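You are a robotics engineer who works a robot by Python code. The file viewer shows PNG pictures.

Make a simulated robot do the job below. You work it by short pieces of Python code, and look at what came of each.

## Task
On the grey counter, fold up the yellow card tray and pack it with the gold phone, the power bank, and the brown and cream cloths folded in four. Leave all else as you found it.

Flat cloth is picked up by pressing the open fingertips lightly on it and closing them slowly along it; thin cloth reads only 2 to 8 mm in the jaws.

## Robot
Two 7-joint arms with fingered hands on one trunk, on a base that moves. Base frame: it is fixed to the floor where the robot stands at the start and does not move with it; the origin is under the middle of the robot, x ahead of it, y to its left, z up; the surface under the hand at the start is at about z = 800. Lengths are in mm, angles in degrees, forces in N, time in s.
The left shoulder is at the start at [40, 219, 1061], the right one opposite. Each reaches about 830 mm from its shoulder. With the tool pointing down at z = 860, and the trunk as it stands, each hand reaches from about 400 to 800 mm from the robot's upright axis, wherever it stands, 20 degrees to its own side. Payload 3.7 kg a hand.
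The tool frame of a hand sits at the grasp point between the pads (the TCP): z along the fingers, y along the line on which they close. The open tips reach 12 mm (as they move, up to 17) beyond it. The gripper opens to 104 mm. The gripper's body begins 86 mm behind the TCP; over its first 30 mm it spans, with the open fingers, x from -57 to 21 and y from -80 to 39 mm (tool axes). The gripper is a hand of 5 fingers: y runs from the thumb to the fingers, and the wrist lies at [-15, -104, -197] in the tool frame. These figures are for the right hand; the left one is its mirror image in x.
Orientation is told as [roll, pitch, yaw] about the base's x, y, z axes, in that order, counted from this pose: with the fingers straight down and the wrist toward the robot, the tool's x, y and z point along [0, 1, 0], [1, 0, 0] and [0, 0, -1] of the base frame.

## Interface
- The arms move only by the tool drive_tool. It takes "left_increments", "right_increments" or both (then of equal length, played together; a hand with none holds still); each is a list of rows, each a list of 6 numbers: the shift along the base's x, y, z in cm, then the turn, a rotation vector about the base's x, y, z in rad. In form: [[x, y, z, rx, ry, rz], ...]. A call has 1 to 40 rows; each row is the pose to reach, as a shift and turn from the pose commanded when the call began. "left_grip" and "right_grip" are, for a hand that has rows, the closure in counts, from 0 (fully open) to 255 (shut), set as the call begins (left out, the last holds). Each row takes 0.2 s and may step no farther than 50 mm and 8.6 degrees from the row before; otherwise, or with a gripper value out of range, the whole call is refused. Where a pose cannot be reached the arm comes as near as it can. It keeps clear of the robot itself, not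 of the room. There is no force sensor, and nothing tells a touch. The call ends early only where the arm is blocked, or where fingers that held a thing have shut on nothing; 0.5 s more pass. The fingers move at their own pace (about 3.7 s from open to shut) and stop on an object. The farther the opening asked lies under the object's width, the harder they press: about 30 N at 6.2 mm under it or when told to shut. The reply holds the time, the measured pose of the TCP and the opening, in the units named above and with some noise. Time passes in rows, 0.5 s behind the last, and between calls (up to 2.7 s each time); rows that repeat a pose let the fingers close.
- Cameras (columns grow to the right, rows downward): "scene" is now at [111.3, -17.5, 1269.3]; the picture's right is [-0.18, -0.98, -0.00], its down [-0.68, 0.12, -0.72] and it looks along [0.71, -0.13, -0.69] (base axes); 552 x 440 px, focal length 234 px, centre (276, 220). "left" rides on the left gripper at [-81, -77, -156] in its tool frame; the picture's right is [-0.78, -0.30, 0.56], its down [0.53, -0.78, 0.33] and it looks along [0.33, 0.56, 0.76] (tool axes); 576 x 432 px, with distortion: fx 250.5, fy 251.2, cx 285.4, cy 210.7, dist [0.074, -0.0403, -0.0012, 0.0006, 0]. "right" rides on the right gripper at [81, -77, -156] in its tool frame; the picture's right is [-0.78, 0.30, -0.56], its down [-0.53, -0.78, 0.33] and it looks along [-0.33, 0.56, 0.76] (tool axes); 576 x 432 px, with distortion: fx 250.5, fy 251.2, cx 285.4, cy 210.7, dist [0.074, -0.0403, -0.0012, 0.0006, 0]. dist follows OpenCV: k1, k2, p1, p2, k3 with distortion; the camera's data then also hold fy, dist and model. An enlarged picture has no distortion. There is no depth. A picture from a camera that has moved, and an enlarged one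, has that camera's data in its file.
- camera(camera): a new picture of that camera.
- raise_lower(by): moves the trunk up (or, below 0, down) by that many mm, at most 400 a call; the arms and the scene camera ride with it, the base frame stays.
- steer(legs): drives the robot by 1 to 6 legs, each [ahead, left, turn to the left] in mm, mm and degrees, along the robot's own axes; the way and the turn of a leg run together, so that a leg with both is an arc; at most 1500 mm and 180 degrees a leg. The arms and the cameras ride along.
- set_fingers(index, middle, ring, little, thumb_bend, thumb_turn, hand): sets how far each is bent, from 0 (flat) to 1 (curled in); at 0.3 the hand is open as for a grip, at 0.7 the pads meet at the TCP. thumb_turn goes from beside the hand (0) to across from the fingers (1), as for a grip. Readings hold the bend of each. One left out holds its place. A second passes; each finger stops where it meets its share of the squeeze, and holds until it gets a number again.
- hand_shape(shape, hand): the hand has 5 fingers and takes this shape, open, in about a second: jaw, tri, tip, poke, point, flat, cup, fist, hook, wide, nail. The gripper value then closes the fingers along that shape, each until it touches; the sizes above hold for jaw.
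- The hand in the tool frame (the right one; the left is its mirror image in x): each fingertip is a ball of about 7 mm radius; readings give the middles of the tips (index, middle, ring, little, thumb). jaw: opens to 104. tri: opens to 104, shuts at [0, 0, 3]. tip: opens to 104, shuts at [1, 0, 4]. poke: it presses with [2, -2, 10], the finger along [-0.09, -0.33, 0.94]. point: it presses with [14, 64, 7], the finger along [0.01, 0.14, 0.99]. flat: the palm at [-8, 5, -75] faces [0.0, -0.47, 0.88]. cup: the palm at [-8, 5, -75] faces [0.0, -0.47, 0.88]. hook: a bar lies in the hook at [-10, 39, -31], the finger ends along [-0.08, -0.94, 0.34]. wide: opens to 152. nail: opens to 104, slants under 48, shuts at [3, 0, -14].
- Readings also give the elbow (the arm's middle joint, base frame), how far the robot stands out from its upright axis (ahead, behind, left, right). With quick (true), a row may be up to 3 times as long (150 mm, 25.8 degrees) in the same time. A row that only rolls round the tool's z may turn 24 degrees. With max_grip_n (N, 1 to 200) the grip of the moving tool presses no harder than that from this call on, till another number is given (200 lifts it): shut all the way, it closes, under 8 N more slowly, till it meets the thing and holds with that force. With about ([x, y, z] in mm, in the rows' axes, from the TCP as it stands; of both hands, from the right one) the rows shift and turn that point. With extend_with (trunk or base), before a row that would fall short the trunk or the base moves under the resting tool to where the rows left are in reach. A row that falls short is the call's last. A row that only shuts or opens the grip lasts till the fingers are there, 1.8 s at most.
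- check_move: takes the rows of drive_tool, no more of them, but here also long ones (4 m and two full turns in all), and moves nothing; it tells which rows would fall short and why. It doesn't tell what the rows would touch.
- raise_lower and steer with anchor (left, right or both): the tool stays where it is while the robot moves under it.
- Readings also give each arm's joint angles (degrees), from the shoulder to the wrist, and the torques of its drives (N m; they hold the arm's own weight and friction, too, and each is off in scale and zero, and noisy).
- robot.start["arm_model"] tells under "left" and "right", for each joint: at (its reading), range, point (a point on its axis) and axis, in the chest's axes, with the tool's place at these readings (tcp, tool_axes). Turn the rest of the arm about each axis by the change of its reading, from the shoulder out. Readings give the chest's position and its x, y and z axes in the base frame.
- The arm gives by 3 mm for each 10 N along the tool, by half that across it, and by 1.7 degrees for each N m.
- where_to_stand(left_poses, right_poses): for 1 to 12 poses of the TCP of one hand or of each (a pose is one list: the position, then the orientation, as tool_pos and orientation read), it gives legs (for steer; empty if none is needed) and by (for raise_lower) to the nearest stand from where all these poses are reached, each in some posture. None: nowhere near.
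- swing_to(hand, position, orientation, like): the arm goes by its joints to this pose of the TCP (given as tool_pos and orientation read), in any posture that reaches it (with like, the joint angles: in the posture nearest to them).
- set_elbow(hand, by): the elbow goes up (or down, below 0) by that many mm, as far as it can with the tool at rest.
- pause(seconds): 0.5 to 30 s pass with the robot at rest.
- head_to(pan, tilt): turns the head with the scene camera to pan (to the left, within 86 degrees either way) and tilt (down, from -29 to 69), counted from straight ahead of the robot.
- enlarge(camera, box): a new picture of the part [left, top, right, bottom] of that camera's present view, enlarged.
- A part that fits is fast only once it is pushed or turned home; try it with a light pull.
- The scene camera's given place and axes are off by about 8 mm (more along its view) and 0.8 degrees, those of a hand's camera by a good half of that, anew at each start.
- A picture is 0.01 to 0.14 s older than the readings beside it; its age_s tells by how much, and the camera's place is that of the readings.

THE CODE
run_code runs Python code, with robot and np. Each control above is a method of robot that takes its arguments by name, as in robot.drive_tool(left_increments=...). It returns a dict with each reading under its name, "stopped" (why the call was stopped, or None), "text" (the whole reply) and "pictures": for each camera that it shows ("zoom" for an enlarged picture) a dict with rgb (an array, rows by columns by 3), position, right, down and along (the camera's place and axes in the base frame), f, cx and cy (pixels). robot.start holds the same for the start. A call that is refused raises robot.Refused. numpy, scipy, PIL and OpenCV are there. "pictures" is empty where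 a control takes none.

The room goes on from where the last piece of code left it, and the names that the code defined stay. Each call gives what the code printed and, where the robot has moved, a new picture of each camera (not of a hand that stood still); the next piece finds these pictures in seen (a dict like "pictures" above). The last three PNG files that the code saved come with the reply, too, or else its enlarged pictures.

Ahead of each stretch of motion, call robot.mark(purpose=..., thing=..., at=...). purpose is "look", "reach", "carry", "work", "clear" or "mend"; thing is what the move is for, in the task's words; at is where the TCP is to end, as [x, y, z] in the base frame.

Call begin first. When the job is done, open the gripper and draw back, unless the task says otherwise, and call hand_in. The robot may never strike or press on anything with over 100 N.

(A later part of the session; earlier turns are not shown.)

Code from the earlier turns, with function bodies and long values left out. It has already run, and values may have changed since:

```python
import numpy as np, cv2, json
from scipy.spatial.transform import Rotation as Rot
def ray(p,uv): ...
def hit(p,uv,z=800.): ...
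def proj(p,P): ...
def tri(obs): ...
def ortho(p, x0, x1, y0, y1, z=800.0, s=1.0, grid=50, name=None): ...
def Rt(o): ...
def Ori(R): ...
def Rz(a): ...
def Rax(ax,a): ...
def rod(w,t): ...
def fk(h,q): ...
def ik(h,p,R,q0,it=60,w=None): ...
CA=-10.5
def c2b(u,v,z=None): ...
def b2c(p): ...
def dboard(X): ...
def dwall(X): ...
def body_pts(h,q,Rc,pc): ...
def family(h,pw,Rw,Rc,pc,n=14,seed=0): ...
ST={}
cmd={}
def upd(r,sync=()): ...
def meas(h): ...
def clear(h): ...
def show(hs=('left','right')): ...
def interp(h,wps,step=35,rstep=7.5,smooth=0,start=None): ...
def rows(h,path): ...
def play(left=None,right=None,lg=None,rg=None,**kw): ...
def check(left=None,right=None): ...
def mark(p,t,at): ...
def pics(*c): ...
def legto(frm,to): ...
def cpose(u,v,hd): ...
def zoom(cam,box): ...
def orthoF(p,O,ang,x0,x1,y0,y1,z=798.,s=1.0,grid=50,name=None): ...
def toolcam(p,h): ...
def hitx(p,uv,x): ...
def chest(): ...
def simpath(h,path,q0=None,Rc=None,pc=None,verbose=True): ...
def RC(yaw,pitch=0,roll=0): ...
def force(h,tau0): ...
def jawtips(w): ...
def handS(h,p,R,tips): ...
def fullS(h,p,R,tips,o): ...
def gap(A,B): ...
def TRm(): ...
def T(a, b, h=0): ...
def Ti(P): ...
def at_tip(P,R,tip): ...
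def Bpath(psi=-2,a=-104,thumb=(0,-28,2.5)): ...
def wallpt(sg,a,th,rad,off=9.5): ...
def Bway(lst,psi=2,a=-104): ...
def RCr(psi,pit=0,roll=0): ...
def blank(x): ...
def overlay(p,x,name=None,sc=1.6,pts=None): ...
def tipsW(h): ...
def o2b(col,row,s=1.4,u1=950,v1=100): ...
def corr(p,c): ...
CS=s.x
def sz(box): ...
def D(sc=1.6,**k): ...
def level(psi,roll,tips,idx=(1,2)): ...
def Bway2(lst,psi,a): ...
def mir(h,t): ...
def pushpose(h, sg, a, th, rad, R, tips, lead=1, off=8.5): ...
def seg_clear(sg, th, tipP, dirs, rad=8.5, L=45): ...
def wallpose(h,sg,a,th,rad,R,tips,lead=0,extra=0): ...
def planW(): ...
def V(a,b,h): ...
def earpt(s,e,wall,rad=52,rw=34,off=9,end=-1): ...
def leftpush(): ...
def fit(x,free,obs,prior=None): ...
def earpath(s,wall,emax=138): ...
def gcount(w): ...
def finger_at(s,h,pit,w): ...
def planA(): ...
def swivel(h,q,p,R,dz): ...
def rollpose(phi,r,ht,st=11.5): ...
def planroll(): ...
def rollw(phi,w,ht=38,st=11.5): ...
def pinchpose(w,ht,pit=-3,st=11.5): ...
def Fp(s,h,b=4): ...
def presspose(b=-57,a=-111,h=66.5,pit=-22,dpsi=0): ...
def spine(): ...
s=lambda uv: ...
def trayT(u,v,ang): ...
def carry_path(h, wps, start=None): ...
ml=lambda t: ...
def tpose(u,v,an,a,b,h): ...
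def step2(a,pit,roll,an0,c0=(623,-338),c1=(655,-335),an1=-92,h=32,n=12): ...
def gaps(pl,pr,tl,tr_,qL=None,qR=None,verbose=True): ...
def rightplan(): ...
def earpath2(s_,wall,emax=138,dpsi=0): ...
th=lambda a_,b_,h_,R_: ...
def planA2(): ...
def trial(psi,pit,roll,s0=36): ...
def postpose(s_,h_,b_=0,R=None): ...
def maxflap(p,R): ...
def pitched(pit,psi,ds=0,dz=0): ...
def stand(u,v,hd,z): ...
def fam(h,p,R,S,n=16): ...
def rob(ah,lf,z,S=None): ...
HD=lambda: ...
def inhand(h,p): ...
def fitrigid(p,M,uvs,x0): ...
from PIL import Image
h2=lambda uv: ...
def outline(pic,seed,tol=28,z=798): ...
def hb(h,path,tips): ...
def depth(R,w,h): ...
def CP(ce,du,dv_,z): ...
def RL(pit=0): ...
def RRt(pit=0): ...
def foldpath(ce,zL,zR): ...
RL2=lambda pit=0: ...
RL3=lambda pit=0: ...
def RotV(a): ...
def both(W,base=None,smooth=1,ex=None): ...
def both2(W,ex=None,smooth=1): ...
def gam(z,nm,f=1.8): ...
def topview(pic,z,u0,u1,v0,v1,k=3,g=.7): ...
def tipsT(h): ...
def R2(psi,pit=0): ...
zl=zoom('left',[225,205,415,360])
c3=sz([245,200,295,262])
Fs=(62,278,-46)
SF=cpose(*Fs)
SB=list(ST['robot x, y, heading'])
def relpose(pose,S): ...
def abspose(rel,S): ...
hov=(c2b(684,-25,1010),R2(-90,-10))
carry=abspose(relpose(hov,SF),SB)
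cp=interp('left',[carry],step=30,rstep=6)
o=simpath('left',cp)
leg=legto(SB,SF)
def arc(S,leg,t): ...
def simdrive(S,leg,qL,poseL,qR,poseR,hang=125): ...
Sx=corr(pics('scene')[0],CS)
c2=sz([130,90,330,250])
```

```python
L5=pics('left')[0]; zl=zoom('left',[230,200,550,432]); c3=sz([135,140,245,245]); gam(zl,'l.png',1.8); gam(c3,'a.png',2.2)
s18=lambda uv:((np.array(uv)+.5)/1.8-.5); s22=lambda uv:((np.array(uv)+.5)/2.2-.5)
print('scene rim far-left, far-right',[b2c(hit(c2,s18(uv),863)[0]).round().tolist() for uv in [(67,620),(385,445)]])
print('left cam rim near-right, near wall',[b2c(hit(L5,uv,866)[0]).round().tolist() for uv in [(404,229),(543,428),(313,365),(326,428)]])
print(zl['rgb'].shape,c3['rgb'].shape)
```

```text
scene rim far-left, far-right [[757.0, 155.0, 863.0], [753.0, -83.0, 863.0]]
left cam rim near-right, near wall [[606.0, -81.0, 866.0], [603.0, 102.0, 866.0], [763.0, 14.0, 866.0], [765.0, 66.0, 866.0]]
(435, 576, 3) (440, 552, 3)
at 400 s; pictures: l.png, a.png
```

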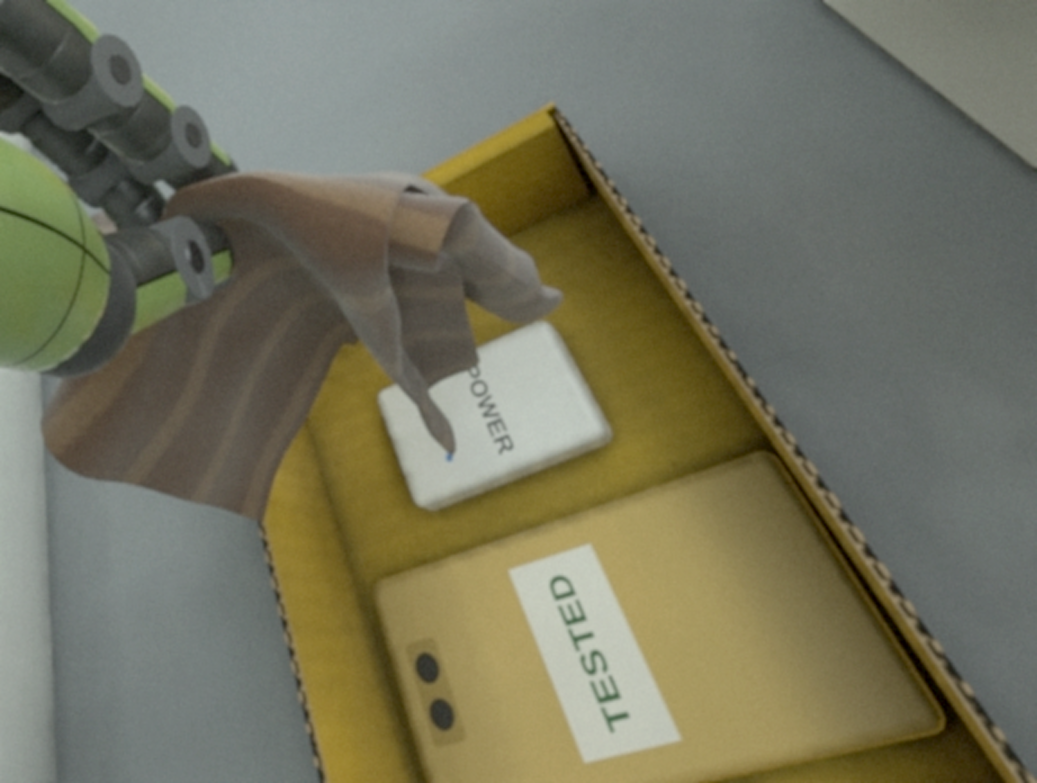

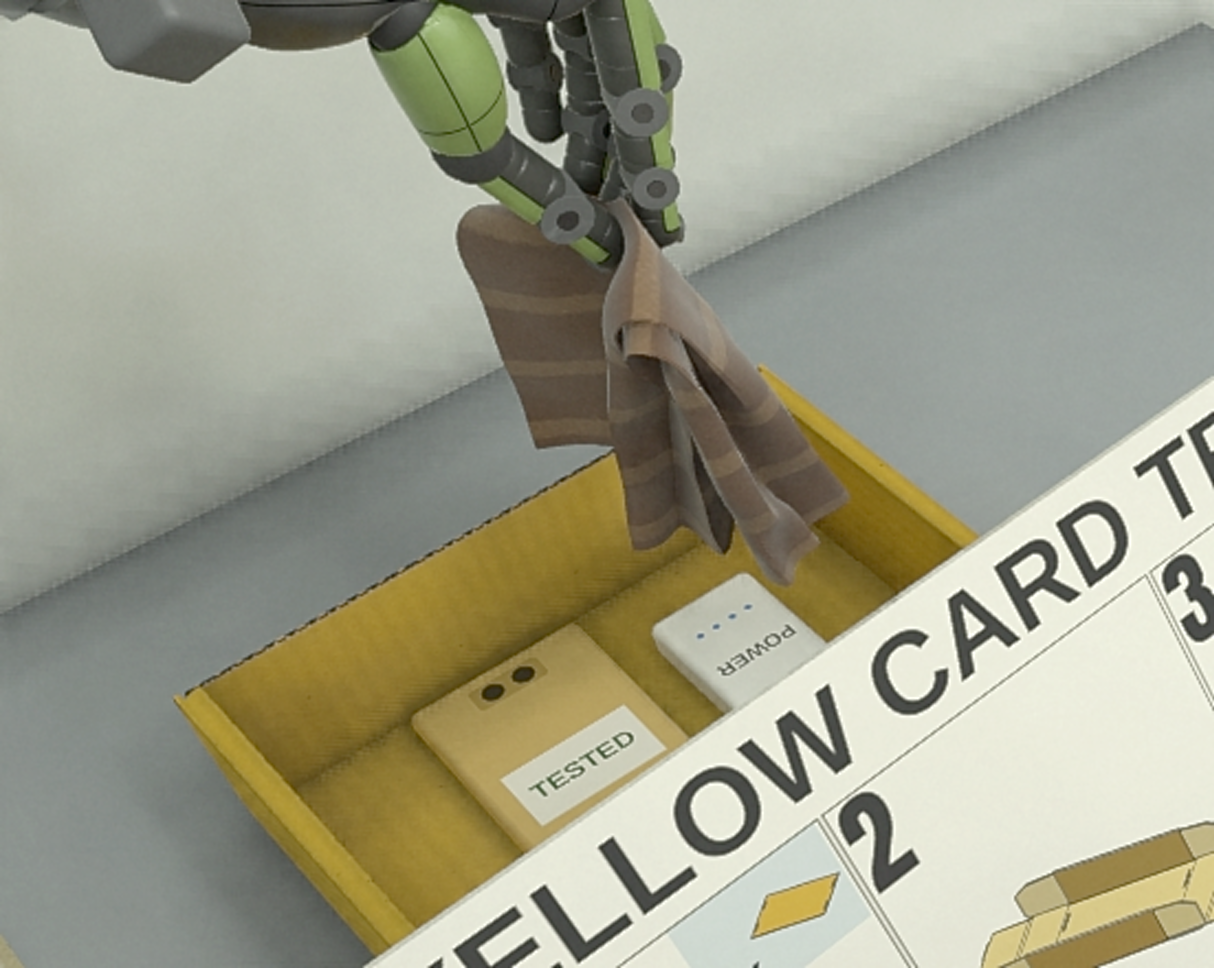

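```python
for nm,a_,b_ in [('left half far-bottom',(260,520),(537,447)),('ridge far',(43,430),(460,228)),('left half near upper lip',(452,453),(634,548)),('left half lower lip',(477,364),(725,553)),('right lower lip',(562,296),(787,584)),('ridge near',(462,200),(650,340)),('bank far-left',(428,510),(653,630)),('phone far-right',(374,585),(578,622))]:
    X_,res=tri([(zl,s18(a_)),(c3,s22(b_))]); print(nm,b2c(X_).round(),res)
for z in(895,905,915): print('right upper lip',z,b2c(hit(c3,s22((850,497)),z)[0]).round())
print('thumb',[b2c(x).round().tolist() for x in tipsW('left')])
print('phone',[b2c(hit(zl,s18(uv),809)[0]).round().tolist() for uv in [(374,585),(775,450),(945,722)]], 'bank',[b2c(hit(zl,s18(uv),818)[0]).round().tolist() for uv in [(378,395),(548,322),(612,432),(425,503)]])
print('rim',[b2c(hit(zl,s18(uv),866)[0]).round().tolist() for uv in [(553,104),(1037,770),(262,530),(320,780),(445,188)]])
print('scene rim',[b2c(hit(c3,s22(uv),863)[0]).round().tolist() for uv in [(175,696),(200,690),(763,366),(385,950),(412,930)]])
```

```text
left half far-bottom [756.  11. 881.] [1.2 1.2]
ridge far [770.  -2. 967.] [4. 4.]
left half near upper lip [687.  15. 881.] [0.7 0.7]
left half lower lip [670.  -9. 873.] [1.1 1.1]
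right lower lip [636. -14. 880.] [0.1 0.1]
ridge near [635.   4. 998.] [0.1 0.1]
bank far-left [724.   9. 805.] [2.5 2.5]
phone far-right [758.  24. 795.] [2.6 2.6]
right upper lip 895 [640. -47. 895.]
right upper lip 905 [630. -42. 905.]
right upper lip 915 [621. -37. 915.]
thumb [[683.0, -24.0, 1007.0], [702.0, -23.0, 1004.0], [718.0, -20.0, 1007.0], [734.0, -21.0, 1020.0], [691.0, -10.0, 1004.0]]
phone [[753.0, 28.0, 809.0], [607.0, 30.0, 809.0], [609.0, 98.0, 809.0]] bank [[723.0, -30.0, 818.0], [649.0, -30.0, 818.0], [648.0, 12.0, 818.0], [720.0, 11.0, 818.0]]
rim [[606.0, -83.0, 866.0], [601.0, 106.0, 866.0], [764.0, 12.0, 866.0], [764.0, 78.0, 866.0], [655.0, -72.0, 866.0]]
scene rim [[756.0, 155.0, 863.0], [752.0, 148.0, 863.0], [755.0, -82.0, 863.0], [611.0, 157.0, 863.0], [612.0, 147.0, 863.0]]
at 400 s; pictures: none, as the robot has not moved
```

```python
U=676.5
path=interp('left',[(c2b(U+4,-100,1014),R2(-90,-20),3),(c2b(U,-135,995),R2(-90,-25),2),(c2b(U,-132,955),R2(-90,-25),2),(c2b(U,-108,925),R2(-90,-25),2),(c2b(U,-68,903),R2(-90,-23),2),(c2b(U,-20,884),R2(-90,-19),2),(c2b(U,25,860),R2(-90,-13),2),(c2b(U,58,832),R2(-90,-8),2)],smooth=1)
o=simpath('left',path); print(np.array([x[0] for x in o])[[2,4,6,10,16]].round())
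print(robot.check_move(left_increments=rows('left',path))['text'][:400])
def dtray(X):
    C=np.array([b2c(x) for x in X]); out=[]
    for lo,hi in(((602,-83,797),(606,157,866)),((763,-83,797),(767,157,866)),((602,-83,797),(767,-72,866)),((602,146,797),(767,157,866))):
        out.append(np.linalg.norm(C-np.clip(C,lo,hi),axis=1))
    return np.min(out,axis=0)
def handT(p,R,w):
    X,r_=handS('left',p,R,ml(jawtips(w))); k=w/104
    E=np.array([[0,-52-18*k,-42],[0,-48-8*k,-72],[0,-32-35*k,-18]])@R.T+p
    return np.r_[X,E],np.r_[r_,14,23,10]
print([round(np.min(dtray(handT(p,R,0)[0])-handT(p,R,0)[1])) for p,R in path], np.min(dtray(handT(*path[-1],36)[0])-handT(*path[-1],36)[1]))
overlay(c3,None,'a.png',sc=2.2,pts=handT(*meas('left'),0)[0][-3:])
```

```text
left end q [ 63.7  50.1 -85.   64.9 122.  -34.7 -55. ] elbow c [ 552.4  421.9 1116.8] min board 81 wall 140 err 0.0
[[ 81.  34. -83.  52. 123. -40. -46.]
 [ 76.  29. -78.  45. 127. -37. -55.]
 [ 72.  27. -75.  42. 128. -37. -61.]
 [ 65.  37. -75.  53. 129. -34. -63.]
 [ 64.  50. -85.  65. 122. -35. -55.]]
every row is in reach
left fingertips at the last pose, as now bent (base frame): [[667.0, -67.0, 829.0], [686.0, -70.0, 827.0], [702.0, -70.0, 830.0], [718.0, -74.0, 842.0], [678.0, -55.0, 826.0]]
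[137, 134, 133, 128, 119, 102, 83, 66, 49, 35, 26, 26, 37, 29, 23, 21, 16] 9.921328573203937
at 400 s; pictures: scene, a.png
```

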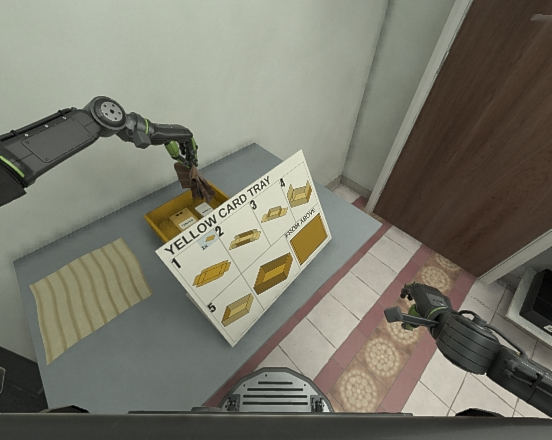

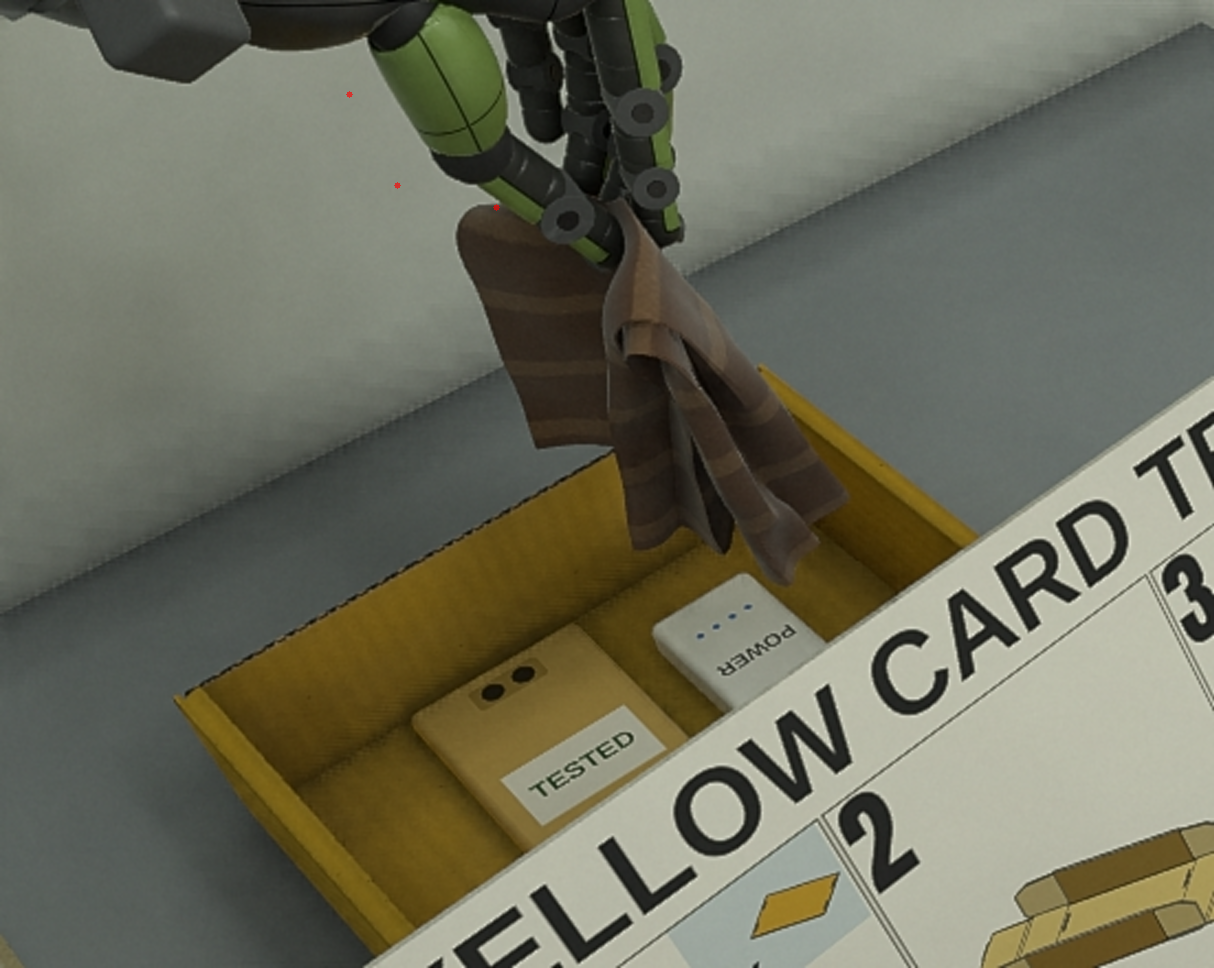

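```python
path=interp('left',[(c2b(U+4,-100,1014),R2(-90,-20),3),(c2b(U,-135,995),R2(-90,-25),2),(c2b(U,-132,955),R2(-90,-25),2),(c2b(U,-108,925),R2(-90,-25),2),(c2b(U,-68,903),R2(-90,-23),2),(c2b(U,-20,884),R2(-90,-20),3),(c2b(U,28,860),R2(-90,-16),3),(c2b(U,66,833),R2(-90,-12),3)],smooth=1)
mark('carry','brown cloth',path[-1][0])
r=play(path,None); show(('left',))
c3=sz([135,165,245,260]); gam(c3,'a.png',2.2)
```

```text
t 405.0 stopped None base [112.3, 261.0, -56.0] chest z 1211.3
left pos [677.4 -57.6 832.7] c [676.6  66.8 832.7] ori [-2.6, -12.8, -100.3] err [ 0.2  0.8 -0.3] w 0.0 jaw
    q [58.5, 52.7, -78.6, 67.1, 124.6, -33.9, -60.2] elbow c [ 546.8  440.9 1106.9] clear board 158 wall 151
at 405 s; pictures: scene, left, a.png
```

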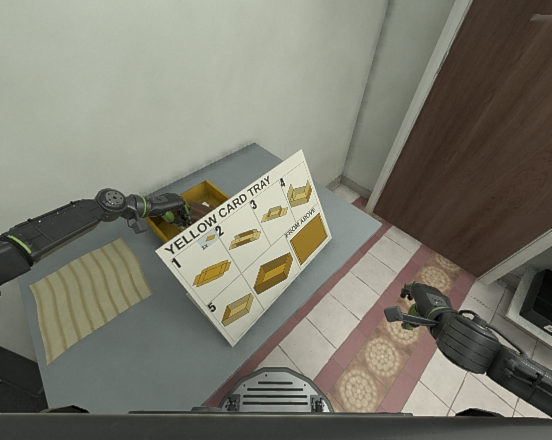

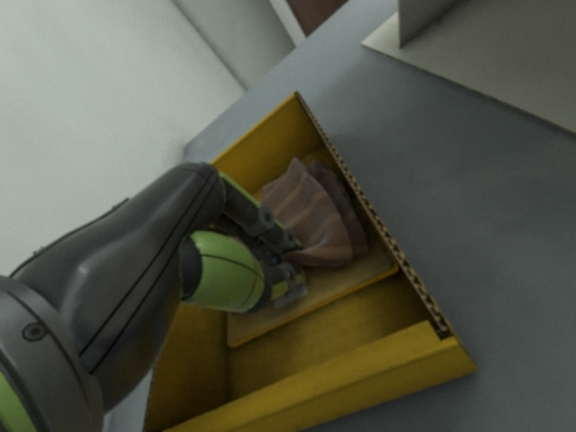

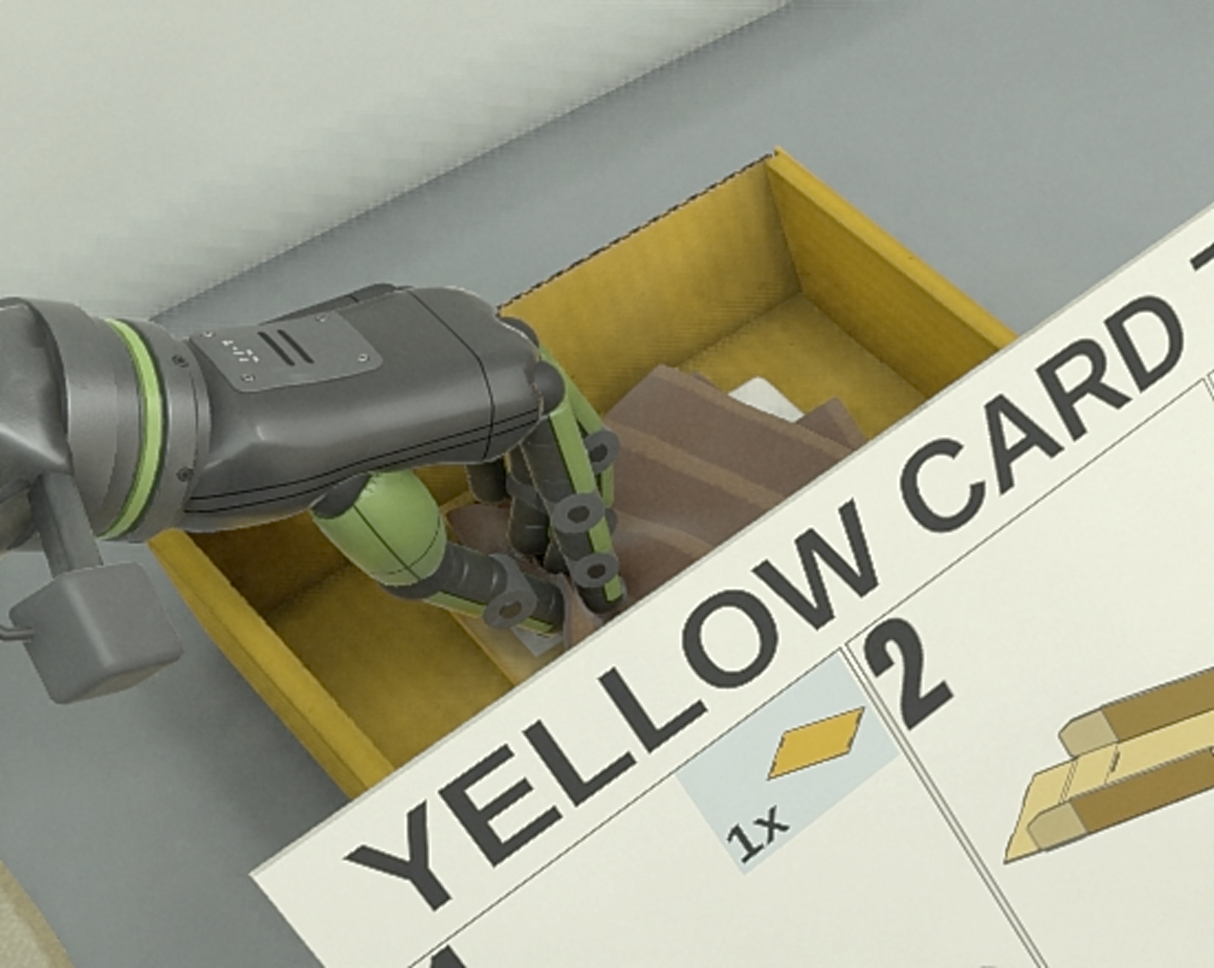

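```python
zl=zoom('left',[215,130,415,300]); gam(zl,'l.png',1.8)
c4=sz([165,190,225,238]); gam(c4,'r.png',1.8)
Image.fromarray(np.hstack([topview(p_,z,590,780,-90,165,k=2.5) for p_,z in((zl,822),(c3,820))])).save('a.png')
```

```text
at 405 s; pictures: l.png, r.png, a.png
```

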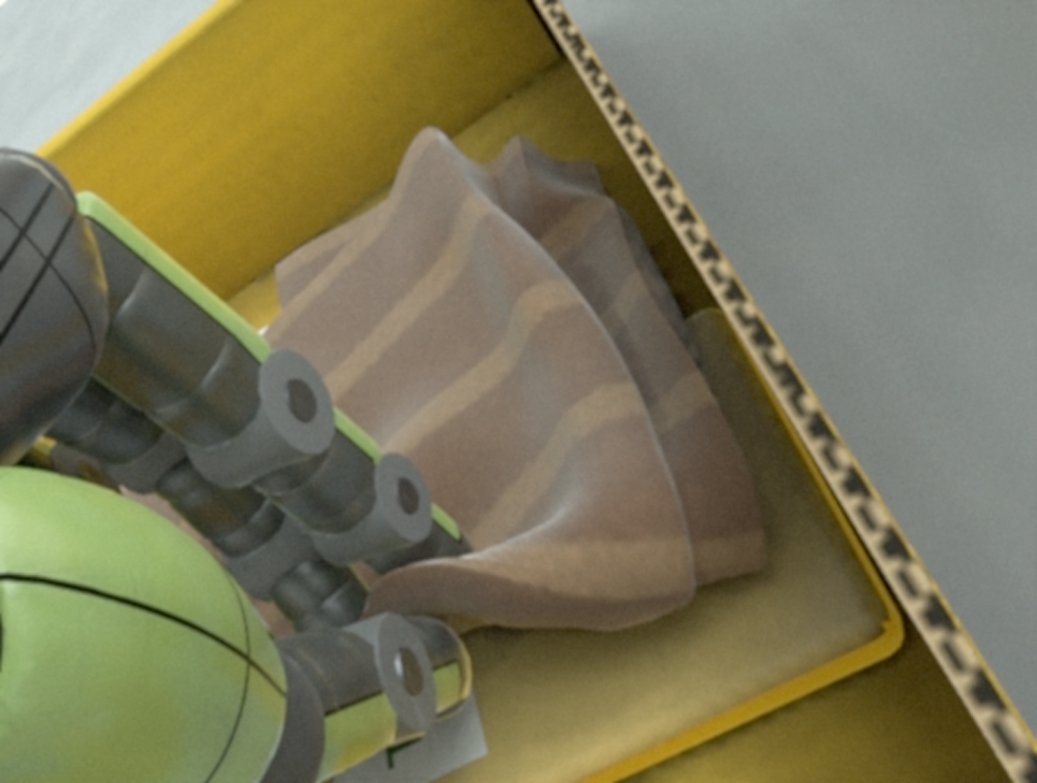

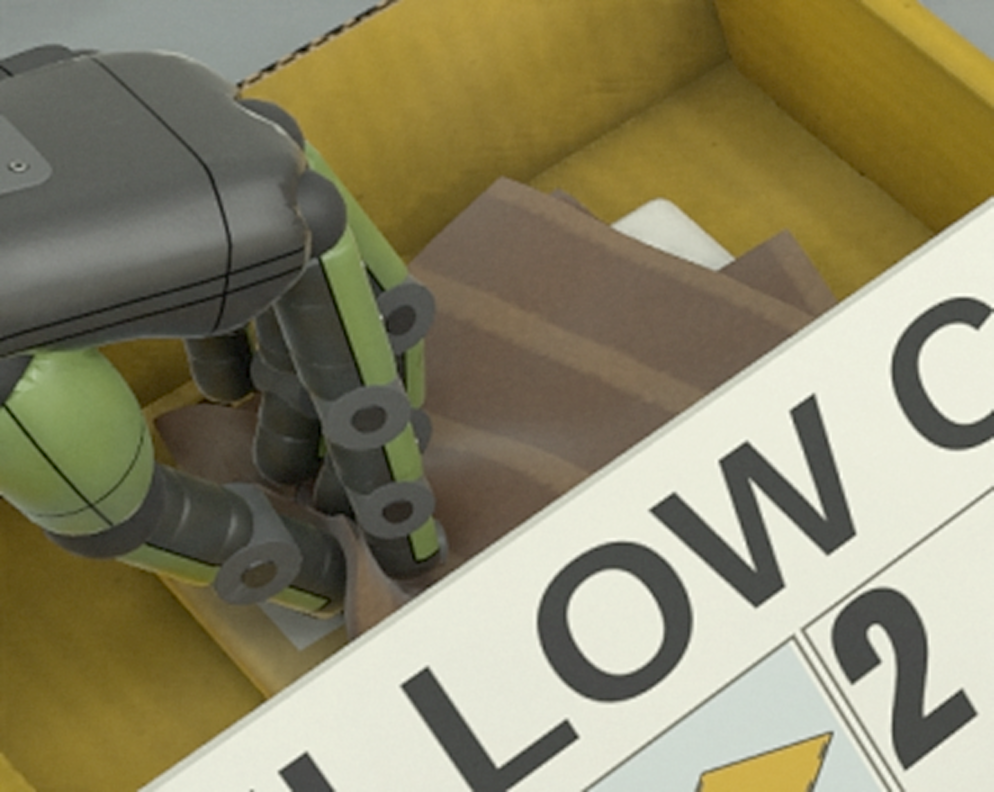

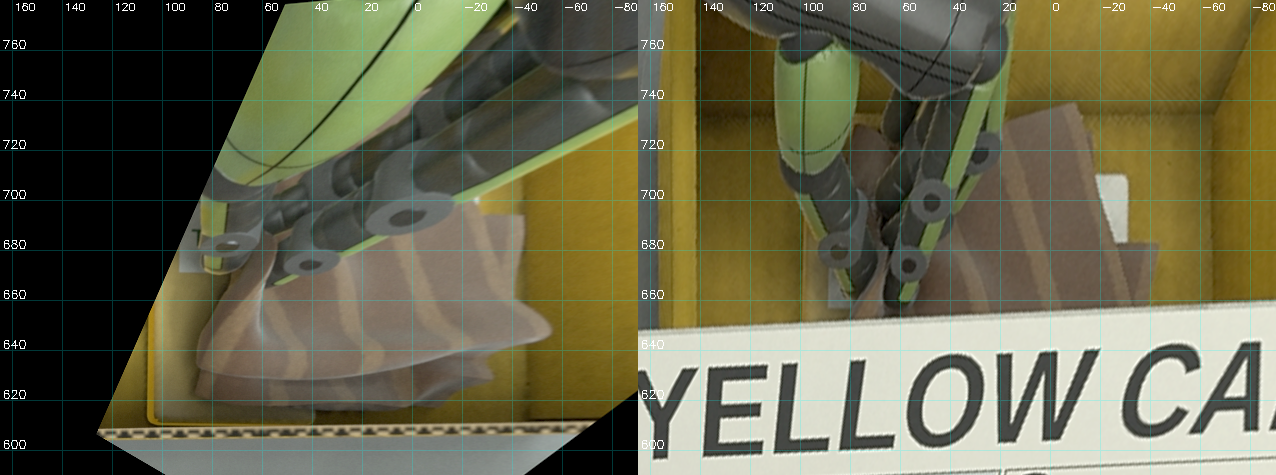

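```python
SF=list(ST['robot x, y, heading']); SB=cpose(-115,388,0)
up=(c2b(680,15,1012),R2(-90,-8))
path=interp('left',[(c2b(676.5,50,880),R2(-90,-12),2),(c2b(678,25,950),R2(-90,-10),2),(up[0],up[1],2)],smooth=1)
o=simpath('left',path); leg=legto(SF,SB); print(leg)
simdrive(SF,leg,o[-1][0],up,ST['right_joint angles'],cmd['right'])
mark('mend','brown cloth',abspose(relpose(up,SF),SB)[0])
r=play(path,None)
L5=pics('left')[0]; overlay(L5,None,'r.png',sc=1.5)
r=upd(robot.steer(legs=[leg]),('left','right')); show()
c2=sz([150,130,330,290]); gam(c2,'a.png',2)
```

```text
left end q [ 85.3  50.3 -86.3  70.9 112.3 -49.1 -32.8] elbow c [ 567.2  408.8 1195.1] min board 131 wall 147 err 0.0
[-212.4458444906545, 34.39487678433845, 45.5]
[ 63. 277.] -46 left [680.0, 15.0, 1012.0] 153 140 right [40.0, -167.0, 822.0] 248 795
[ 46. 298.] -40 left [686.0, 99.0, 1012.0] 153 147 right [67.0, -146.0, 822.0] 217 781
[ 28. 318.] -34 left [684.0, 182.0, 1012.0] 157 156 right [93.0, -123.0, 822.0] 188 768
[  7. 335.] -28 left [674.0, 266.0, 1012.0] 182 166 right [116.0, -97.0, 822.0] 161 752
[-15. 350.] -23 left [656.0, 347.0, 1012.0] 215 184 right [136.0, -68.0, 822.0] 138 730
[-38. 364.] -17 left [629.0, 427.0, 1012.0] 250 211 right [153.0, -38.0, 822.0] 118 711
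[-63. 374.] -11 left [595.0, 503.0, 1012.0] 295 245 right [167.0, -7.0, 822.0] 100 695
[-89. 382.] -6 left [553.0, 576.0, 1012.0] 343 287 right [178.0, 26.0, 822.0] 87 683
[-115.  388.] 0 left [505.0, 644.0, 1012.0] 394 335 right [186.0, 60.0, 822.0] 77 675
t 410.8 stopped None base [-42.1, 403.9, -10.1] chest z 1212.0
left pos [ 611.   545.1 1012.4] c [ 501.4  647.3 1012.4] ori [-2.5, -8.9, -54.6] err [0. 0. 0.] w 0.0 jaw
    q [85.4, 50.9, -86.2, 71.7, 112.1, -49.2, -32.5] elbow c [ 139.2  840.5 1195.9] clear board 442 wall 371
right pos [195.7  24.9 822.3] c [187.9  60.1 822.3] ori [-1.1, -3.6, -29.0] err [0. 0. 0.] w 58.9 jaw
    q [-31.0, 64.7, -12.8, 137.5, 0.0, -67.7, 78.5] elbow c [-126.9 -116.9 1082.9] clear board 137 wall 702
at 411 s; pictures: scene, right, left, r.png, a.png
```

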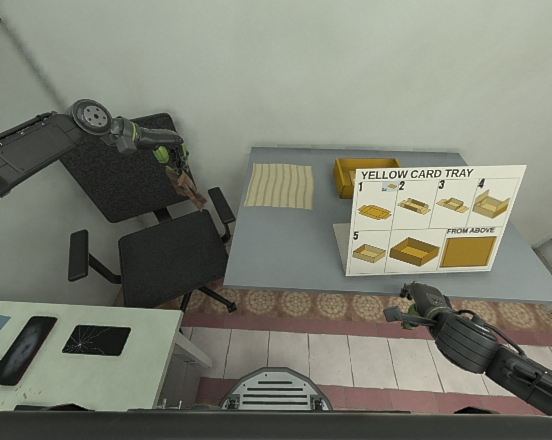

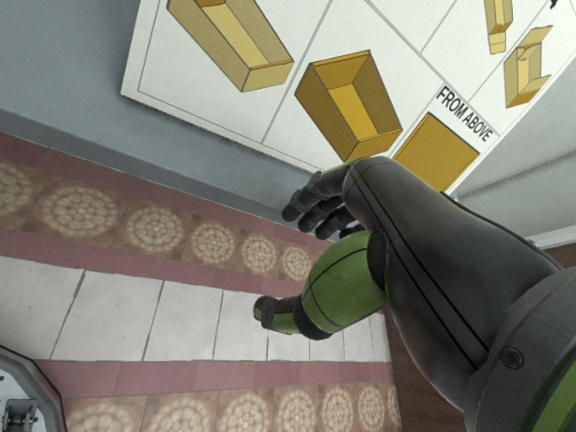

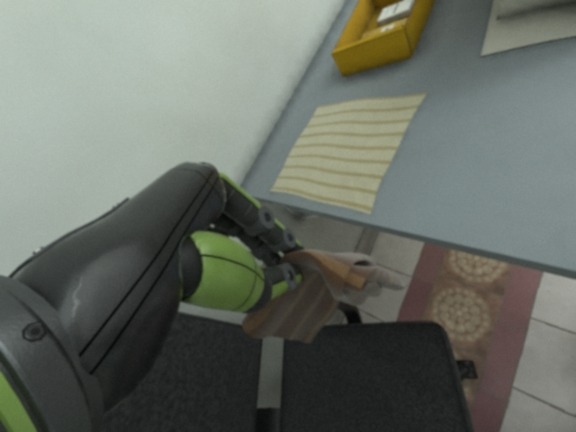

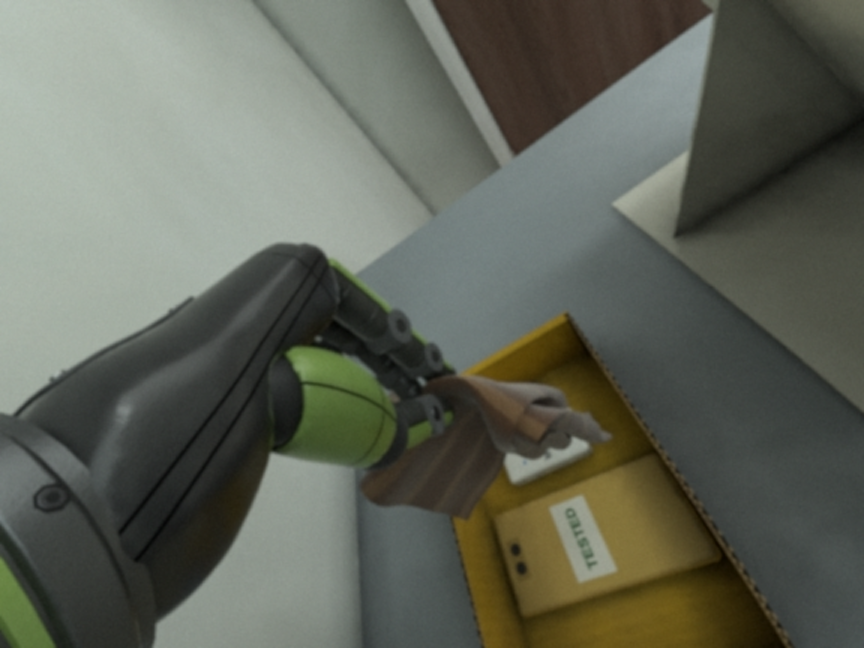

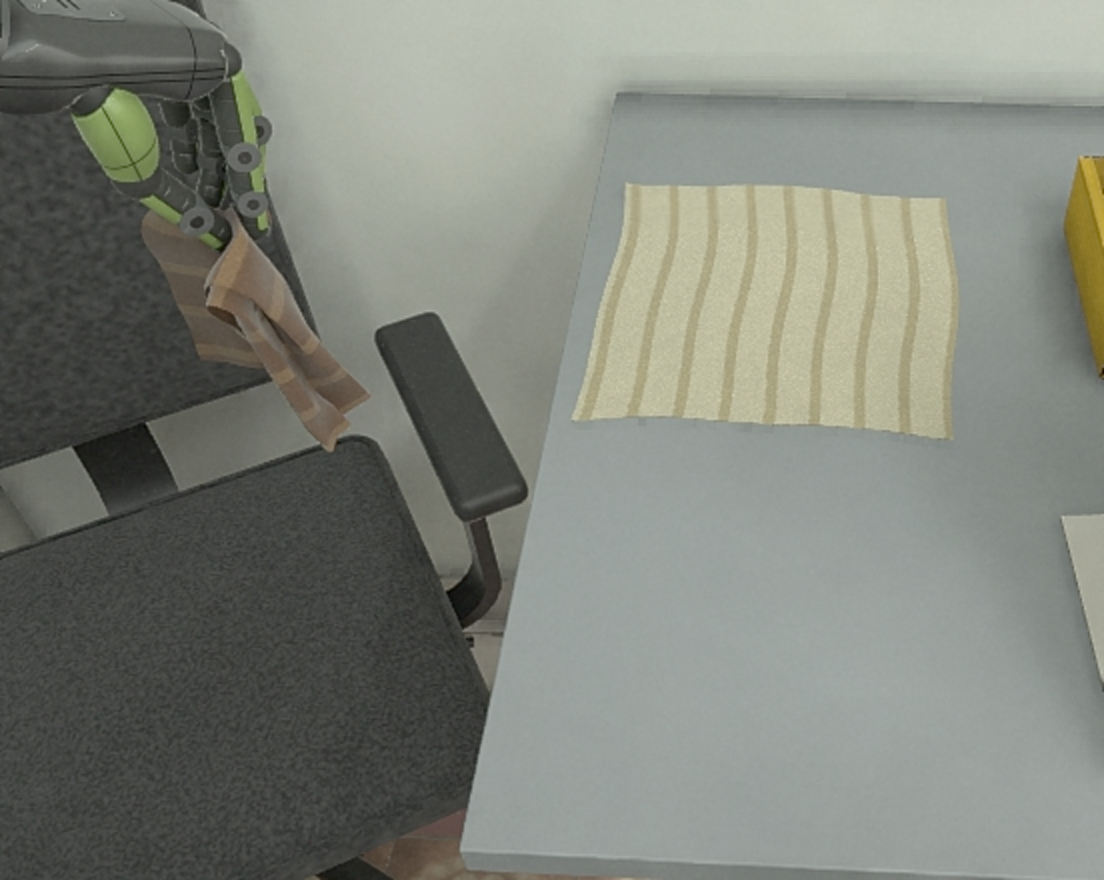

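```python
RR0=lambda psi=0,pit=0: Rot.from_rotvec(c2b(-np.sin(np.radians(psi)),np.cos(np.radians(psi)),0)*np.radians(pit)).as_matrix()@RCr(psi,-.5,3)
pl=interp('left',[(c2b(415,405,952),R2(-90,0))],step=28,rstep=6,smooth=1)
pr=interp('right',[(c2b(205,190,880),RR0(-10,-8),4),(c2b(255,265,900),RR0(-5,-10),3),(c2b(310,285,895),RR0(0,-12),3)],smooth=2)
gaps(pl,pr,ml(jawtips(0)),jawtips(36)); print('hand-board',hb('right',pr,jawtips(60)))
t=robot.check_move(left_increments=rows('left',pl),right_increments=rows('right',pr[:len(pl)]+[pr[-1]]*(len(pl)-len(pr))))['text']; print(t[:100],len(pl),len(pr))
if t.startswith('every'):
    mark('mend','brown cloth',pl[-1][0])
    r=play(pl,pr,rg=gcount(36)); show()
    c2=sz([235,185,315,265]); gam(c2,'a.png',2)
    zl=zoom('left',[225,205,415,360]); gam(zl,'l.png')
```

```text
left end q [ 81.7  22.3 -88.4  68.6 114.2 -61.5 -51.9] elbow c [ 222.4  710.1 1169.8] min board 181 wall 375 err 0.0
right end q [ 15.4  26.5 -42.1 129.8  -4.4 -86.2  50.3] elbow c [ 18.5  39.4 937.6] min board 81 wall 589 err 38.2
gaps [322, 322, 322, 322, 322, 295, 247, 197, 154, 114, 100]
hand-board 39.119840191417076
right hand would fall short: row 3, 4, 5, 6 (row 3: joint 4 at its end (1 is at the shoulder); short 10 11
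at 413 s; pictures: scene
```

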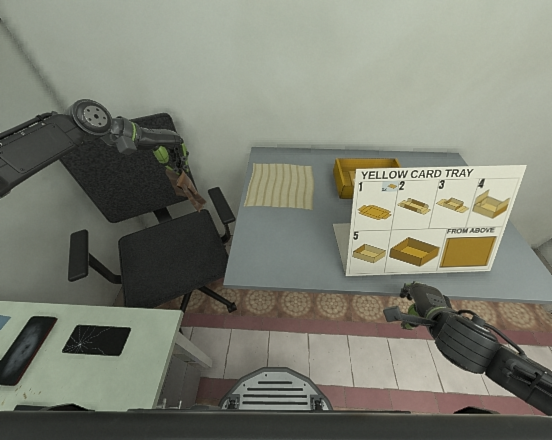

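```python
pr=interp('right',[(c2b(212,180,838),RR0(-10,-2),4),(c2b(250,262,862),RR0(-5,-5),3),(c2b(310,285,885),RR0(0,-10),3)],smooth=2)
gaps(pl,pr,ml(jawtips(0)),jawtips(36)); print('hand-board',hb('right',pr,jawtips(60)),[b2c(x[0]).round().tolist() for x in pr])
n=max(len(pl),len(pr)); pad=lambda p,n:list(p)+[p[-1]]*(n-len(p))
t=robot.check_move(left_increments=rows('left',pad(pl,n)),right_increments=rows('right',pad(pr,n)))['text']; print(t[:100],len(pl),len(pr))
if t.startswith('every'):
    mark('mend','brown cloth',pl[-1][0])
    r=play(pl,pr,rg=gcount(36)); show()
    c2=sz([235,185,315,265]); gam(c2,'a.png',2)
    zl=zoom('left',[225,205,415,360]); gam(zl,'l.png')
```

```text
left end q [ 81.7  22.3 -88.4  68.6 114.2 -61.5 -51.9] elbow c [ 222.4  710.1 1169.8] min board 181 wall 375 err 0.0
right end q [ 16.1  26.9 -42.7 128.2  -2.5 -86.2  51.1] elbow c [ 21.6  37.5 939.6] min board 75 wall 586 err 0.0
gaps [322, 322, 322, 322, 311, 273, 228, 183, 141, 101]
hand-board 35.249872687143785 [[194.0, 90.0, 826.0], [200.0, 120.0, 830.0], [206.0, 150.0, 834.0], [214.0, 179.0, 840.0], [225.0, 207.0, 846.0], [238.0, 233.0, 854.0], [253.0, 255.0, 862.0], [270.0, 268.0, 870.0], [290.0, 277.0, 877.0], [310.0, 285.0, 885.0]]
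every row is in reach
left fingertips at the last pose, as now bent (base frame): [[474.0, 322.0, 94 10 10
t 415.4 stopped None base [-42.1, 403.9, -10.1] chest z 1212.4
left pos [481.5 322.4 952.1] c [414.7 404.7 952.1] ori [-2.4, -1.0, -100.4] err [-0.4 -0.2  0.1] w 0.0 jaw
    q [81.7, 23.0, -88.1, 70.3, 113.5, -61.1, -50.9] elbow c [ 221.7  713.3 1171. ] clear board 182 wall 414
right pos [356.4 223.9 885.4] c [309.6 285.1 885.4] ori [2.9, -10.3, -10.8] err [-0.3  0.2  0.4] w 34.8 jaw
    q [15.6, 26.3, -42.4, 128.8, -3.2, -87.2, 50.6] elbow c [ 19.8  40.4 937. ] clear board 78 wall 588
at 416 s; pictures: scene, right, left, a.png, l.png
```

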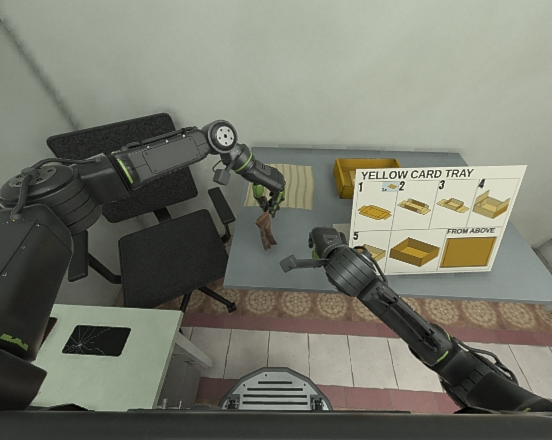

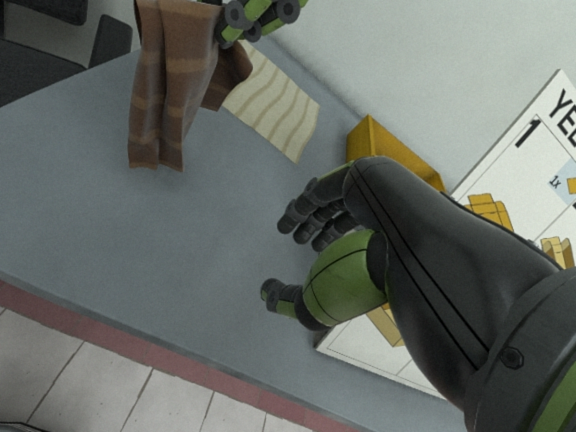

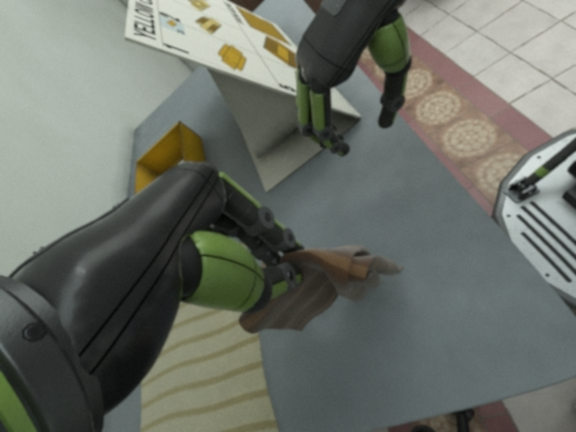

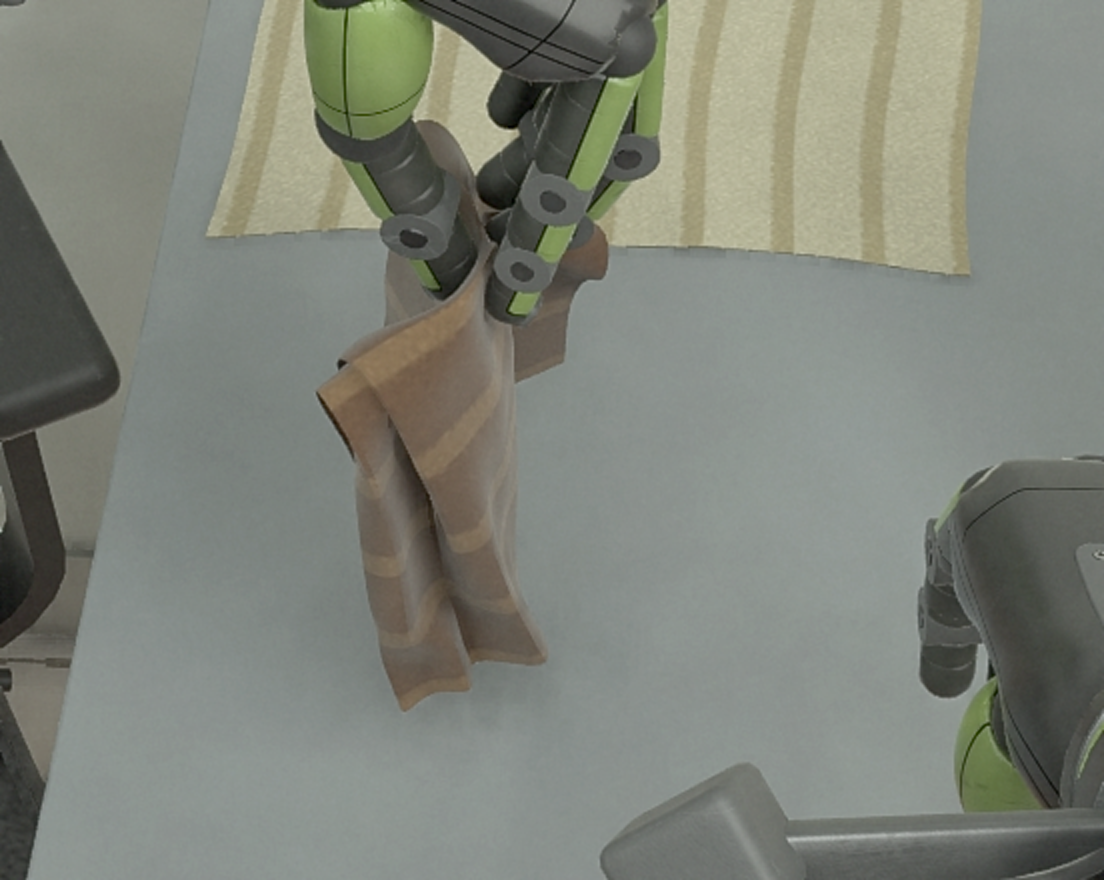

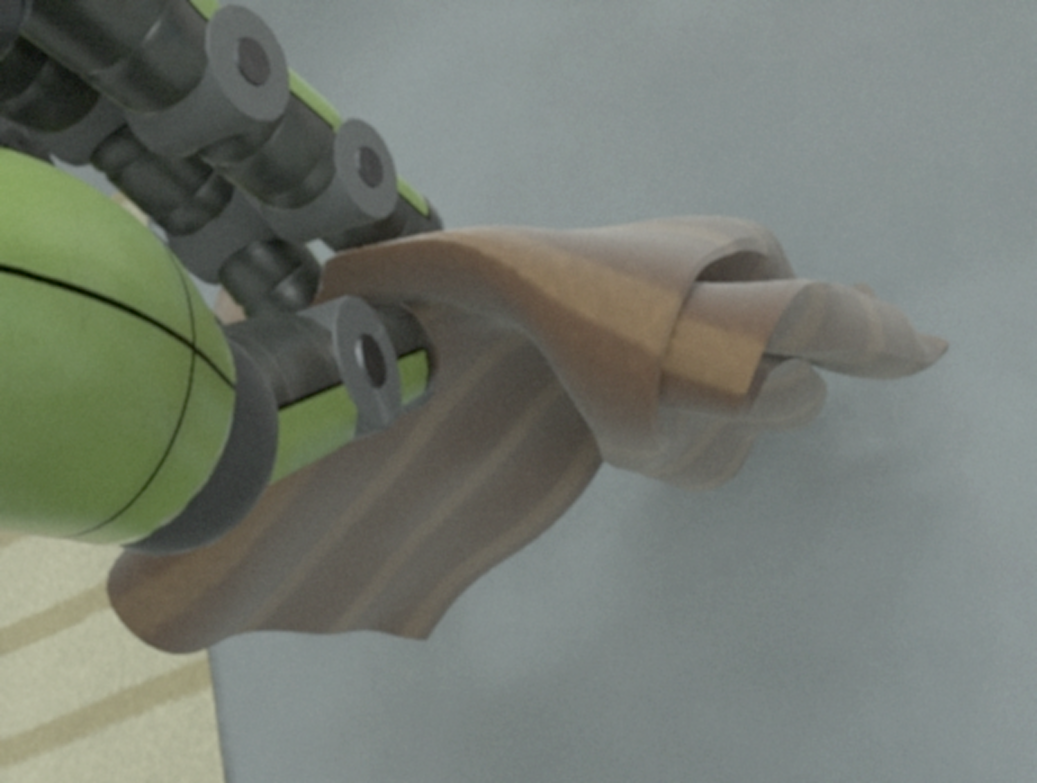

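```python
R5=pics('right')[0]
X_,res=tri([(R5,(217,110)),(c2,h2((565,362)))]); print('right far corner',b2c(X_).round(),res)
pl=interp('left',[(c2b(395,355,945),R2(-90,0),3),(c2b(392,350,928),R2(-90,-2),1),(c2b(392,395,880),R2(-90,-10),3),(c2b(392,440,828),R2(-90,-18),3)],smooth=1)
pr=interp('right',[(c2b(300,265,890),RR0(0,-10),3),(c2b(300,265,890),RR0(0,-10),3),(c2b(345,285,885),RR0(0,-6),4)],smooth=1)
gaps(pl,pr,ml(jawtips(0)),jawtips(36)); print('hand-board',hb('right',pr,jawtips(36)))
pr=interp('right',[(c2b(305,272,888),RR0(0,-10),3)]); gaps(pl,pr,ml(jawtips(0)),jawtips(36))
mark('mend','brown cloth',pl[-1][0])
r=play(pl,None); show()
c2=sz([225,200,327,290]); R5=pics('right')[0]
Image.fromarray(np.vstack([topview(p_,z,300,490,240,520) for p_,z in((c2,799),(R5,798))])).save('a.png')
```

```text
right far corner [448. 388. 862.] [3.2 3.2]
left end q [ 58.1  28.6 -77.   62.6 125.3 -55.7 -82.8] elbow c [ 172.2  743.3 1064.2] min board 135 wall 418 err 0.0
right end q [ 21.9  24.2 -40.  120.6   4.7 -87.1  47.5] elbow c [ 52.6  51.3 945.7] min board 48 wall 545 err 0.0
gaps [90, 79, 69, 66, 75, 87, 98, 107, 115, 125]
hand-board 26.31812093094203
left end q [ 58.1  28.6 -77.   62.6 125.3 -55.7 -82.8] elbow c [ 172.2  743.3 1064.2] min board 135 wall 418 err 0.0
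right end q [ 14.4  29.  -40.7 130.4  -1.3 -85.8  50.5] elbow c [ 13.5  26.7 942.3] min board 74 wall 588 err 0.0
gaps [88, 74, 63, 59, 67, 81, 97, 112, 130, 148]
t 420.0 stopped None base [-42.1, 403.9, -10.1] chest z 1211.3
left pos [466.4 361.6 827.6] c [392.7 440.5 827.6] ori [-2.7, -18.7, -100.2] err [ 0.8  0.4 -0.4] w 0.0 jaw
    q [58.5, 29.2, -77.5, 63.5, 125.4, -55.3, -82.1] elbow c [ 171.2  744.7 1065.9] clear board 250 wall 436
right pos [356.5 223.6 885.3] c [309.8 284.8 885.3] ori [2.9, -10.3, -10.8] err [-0.2 -0.1  0.3] w 34.8 jaw
    q [15.8, 26.3, -42.3, 128.8, -3.0, -87.3, 50.5] elbow c [ 21.1  40.6 936. ] clear board 77 wall 587
at 420 s; pictures: scene, left, a.png
```

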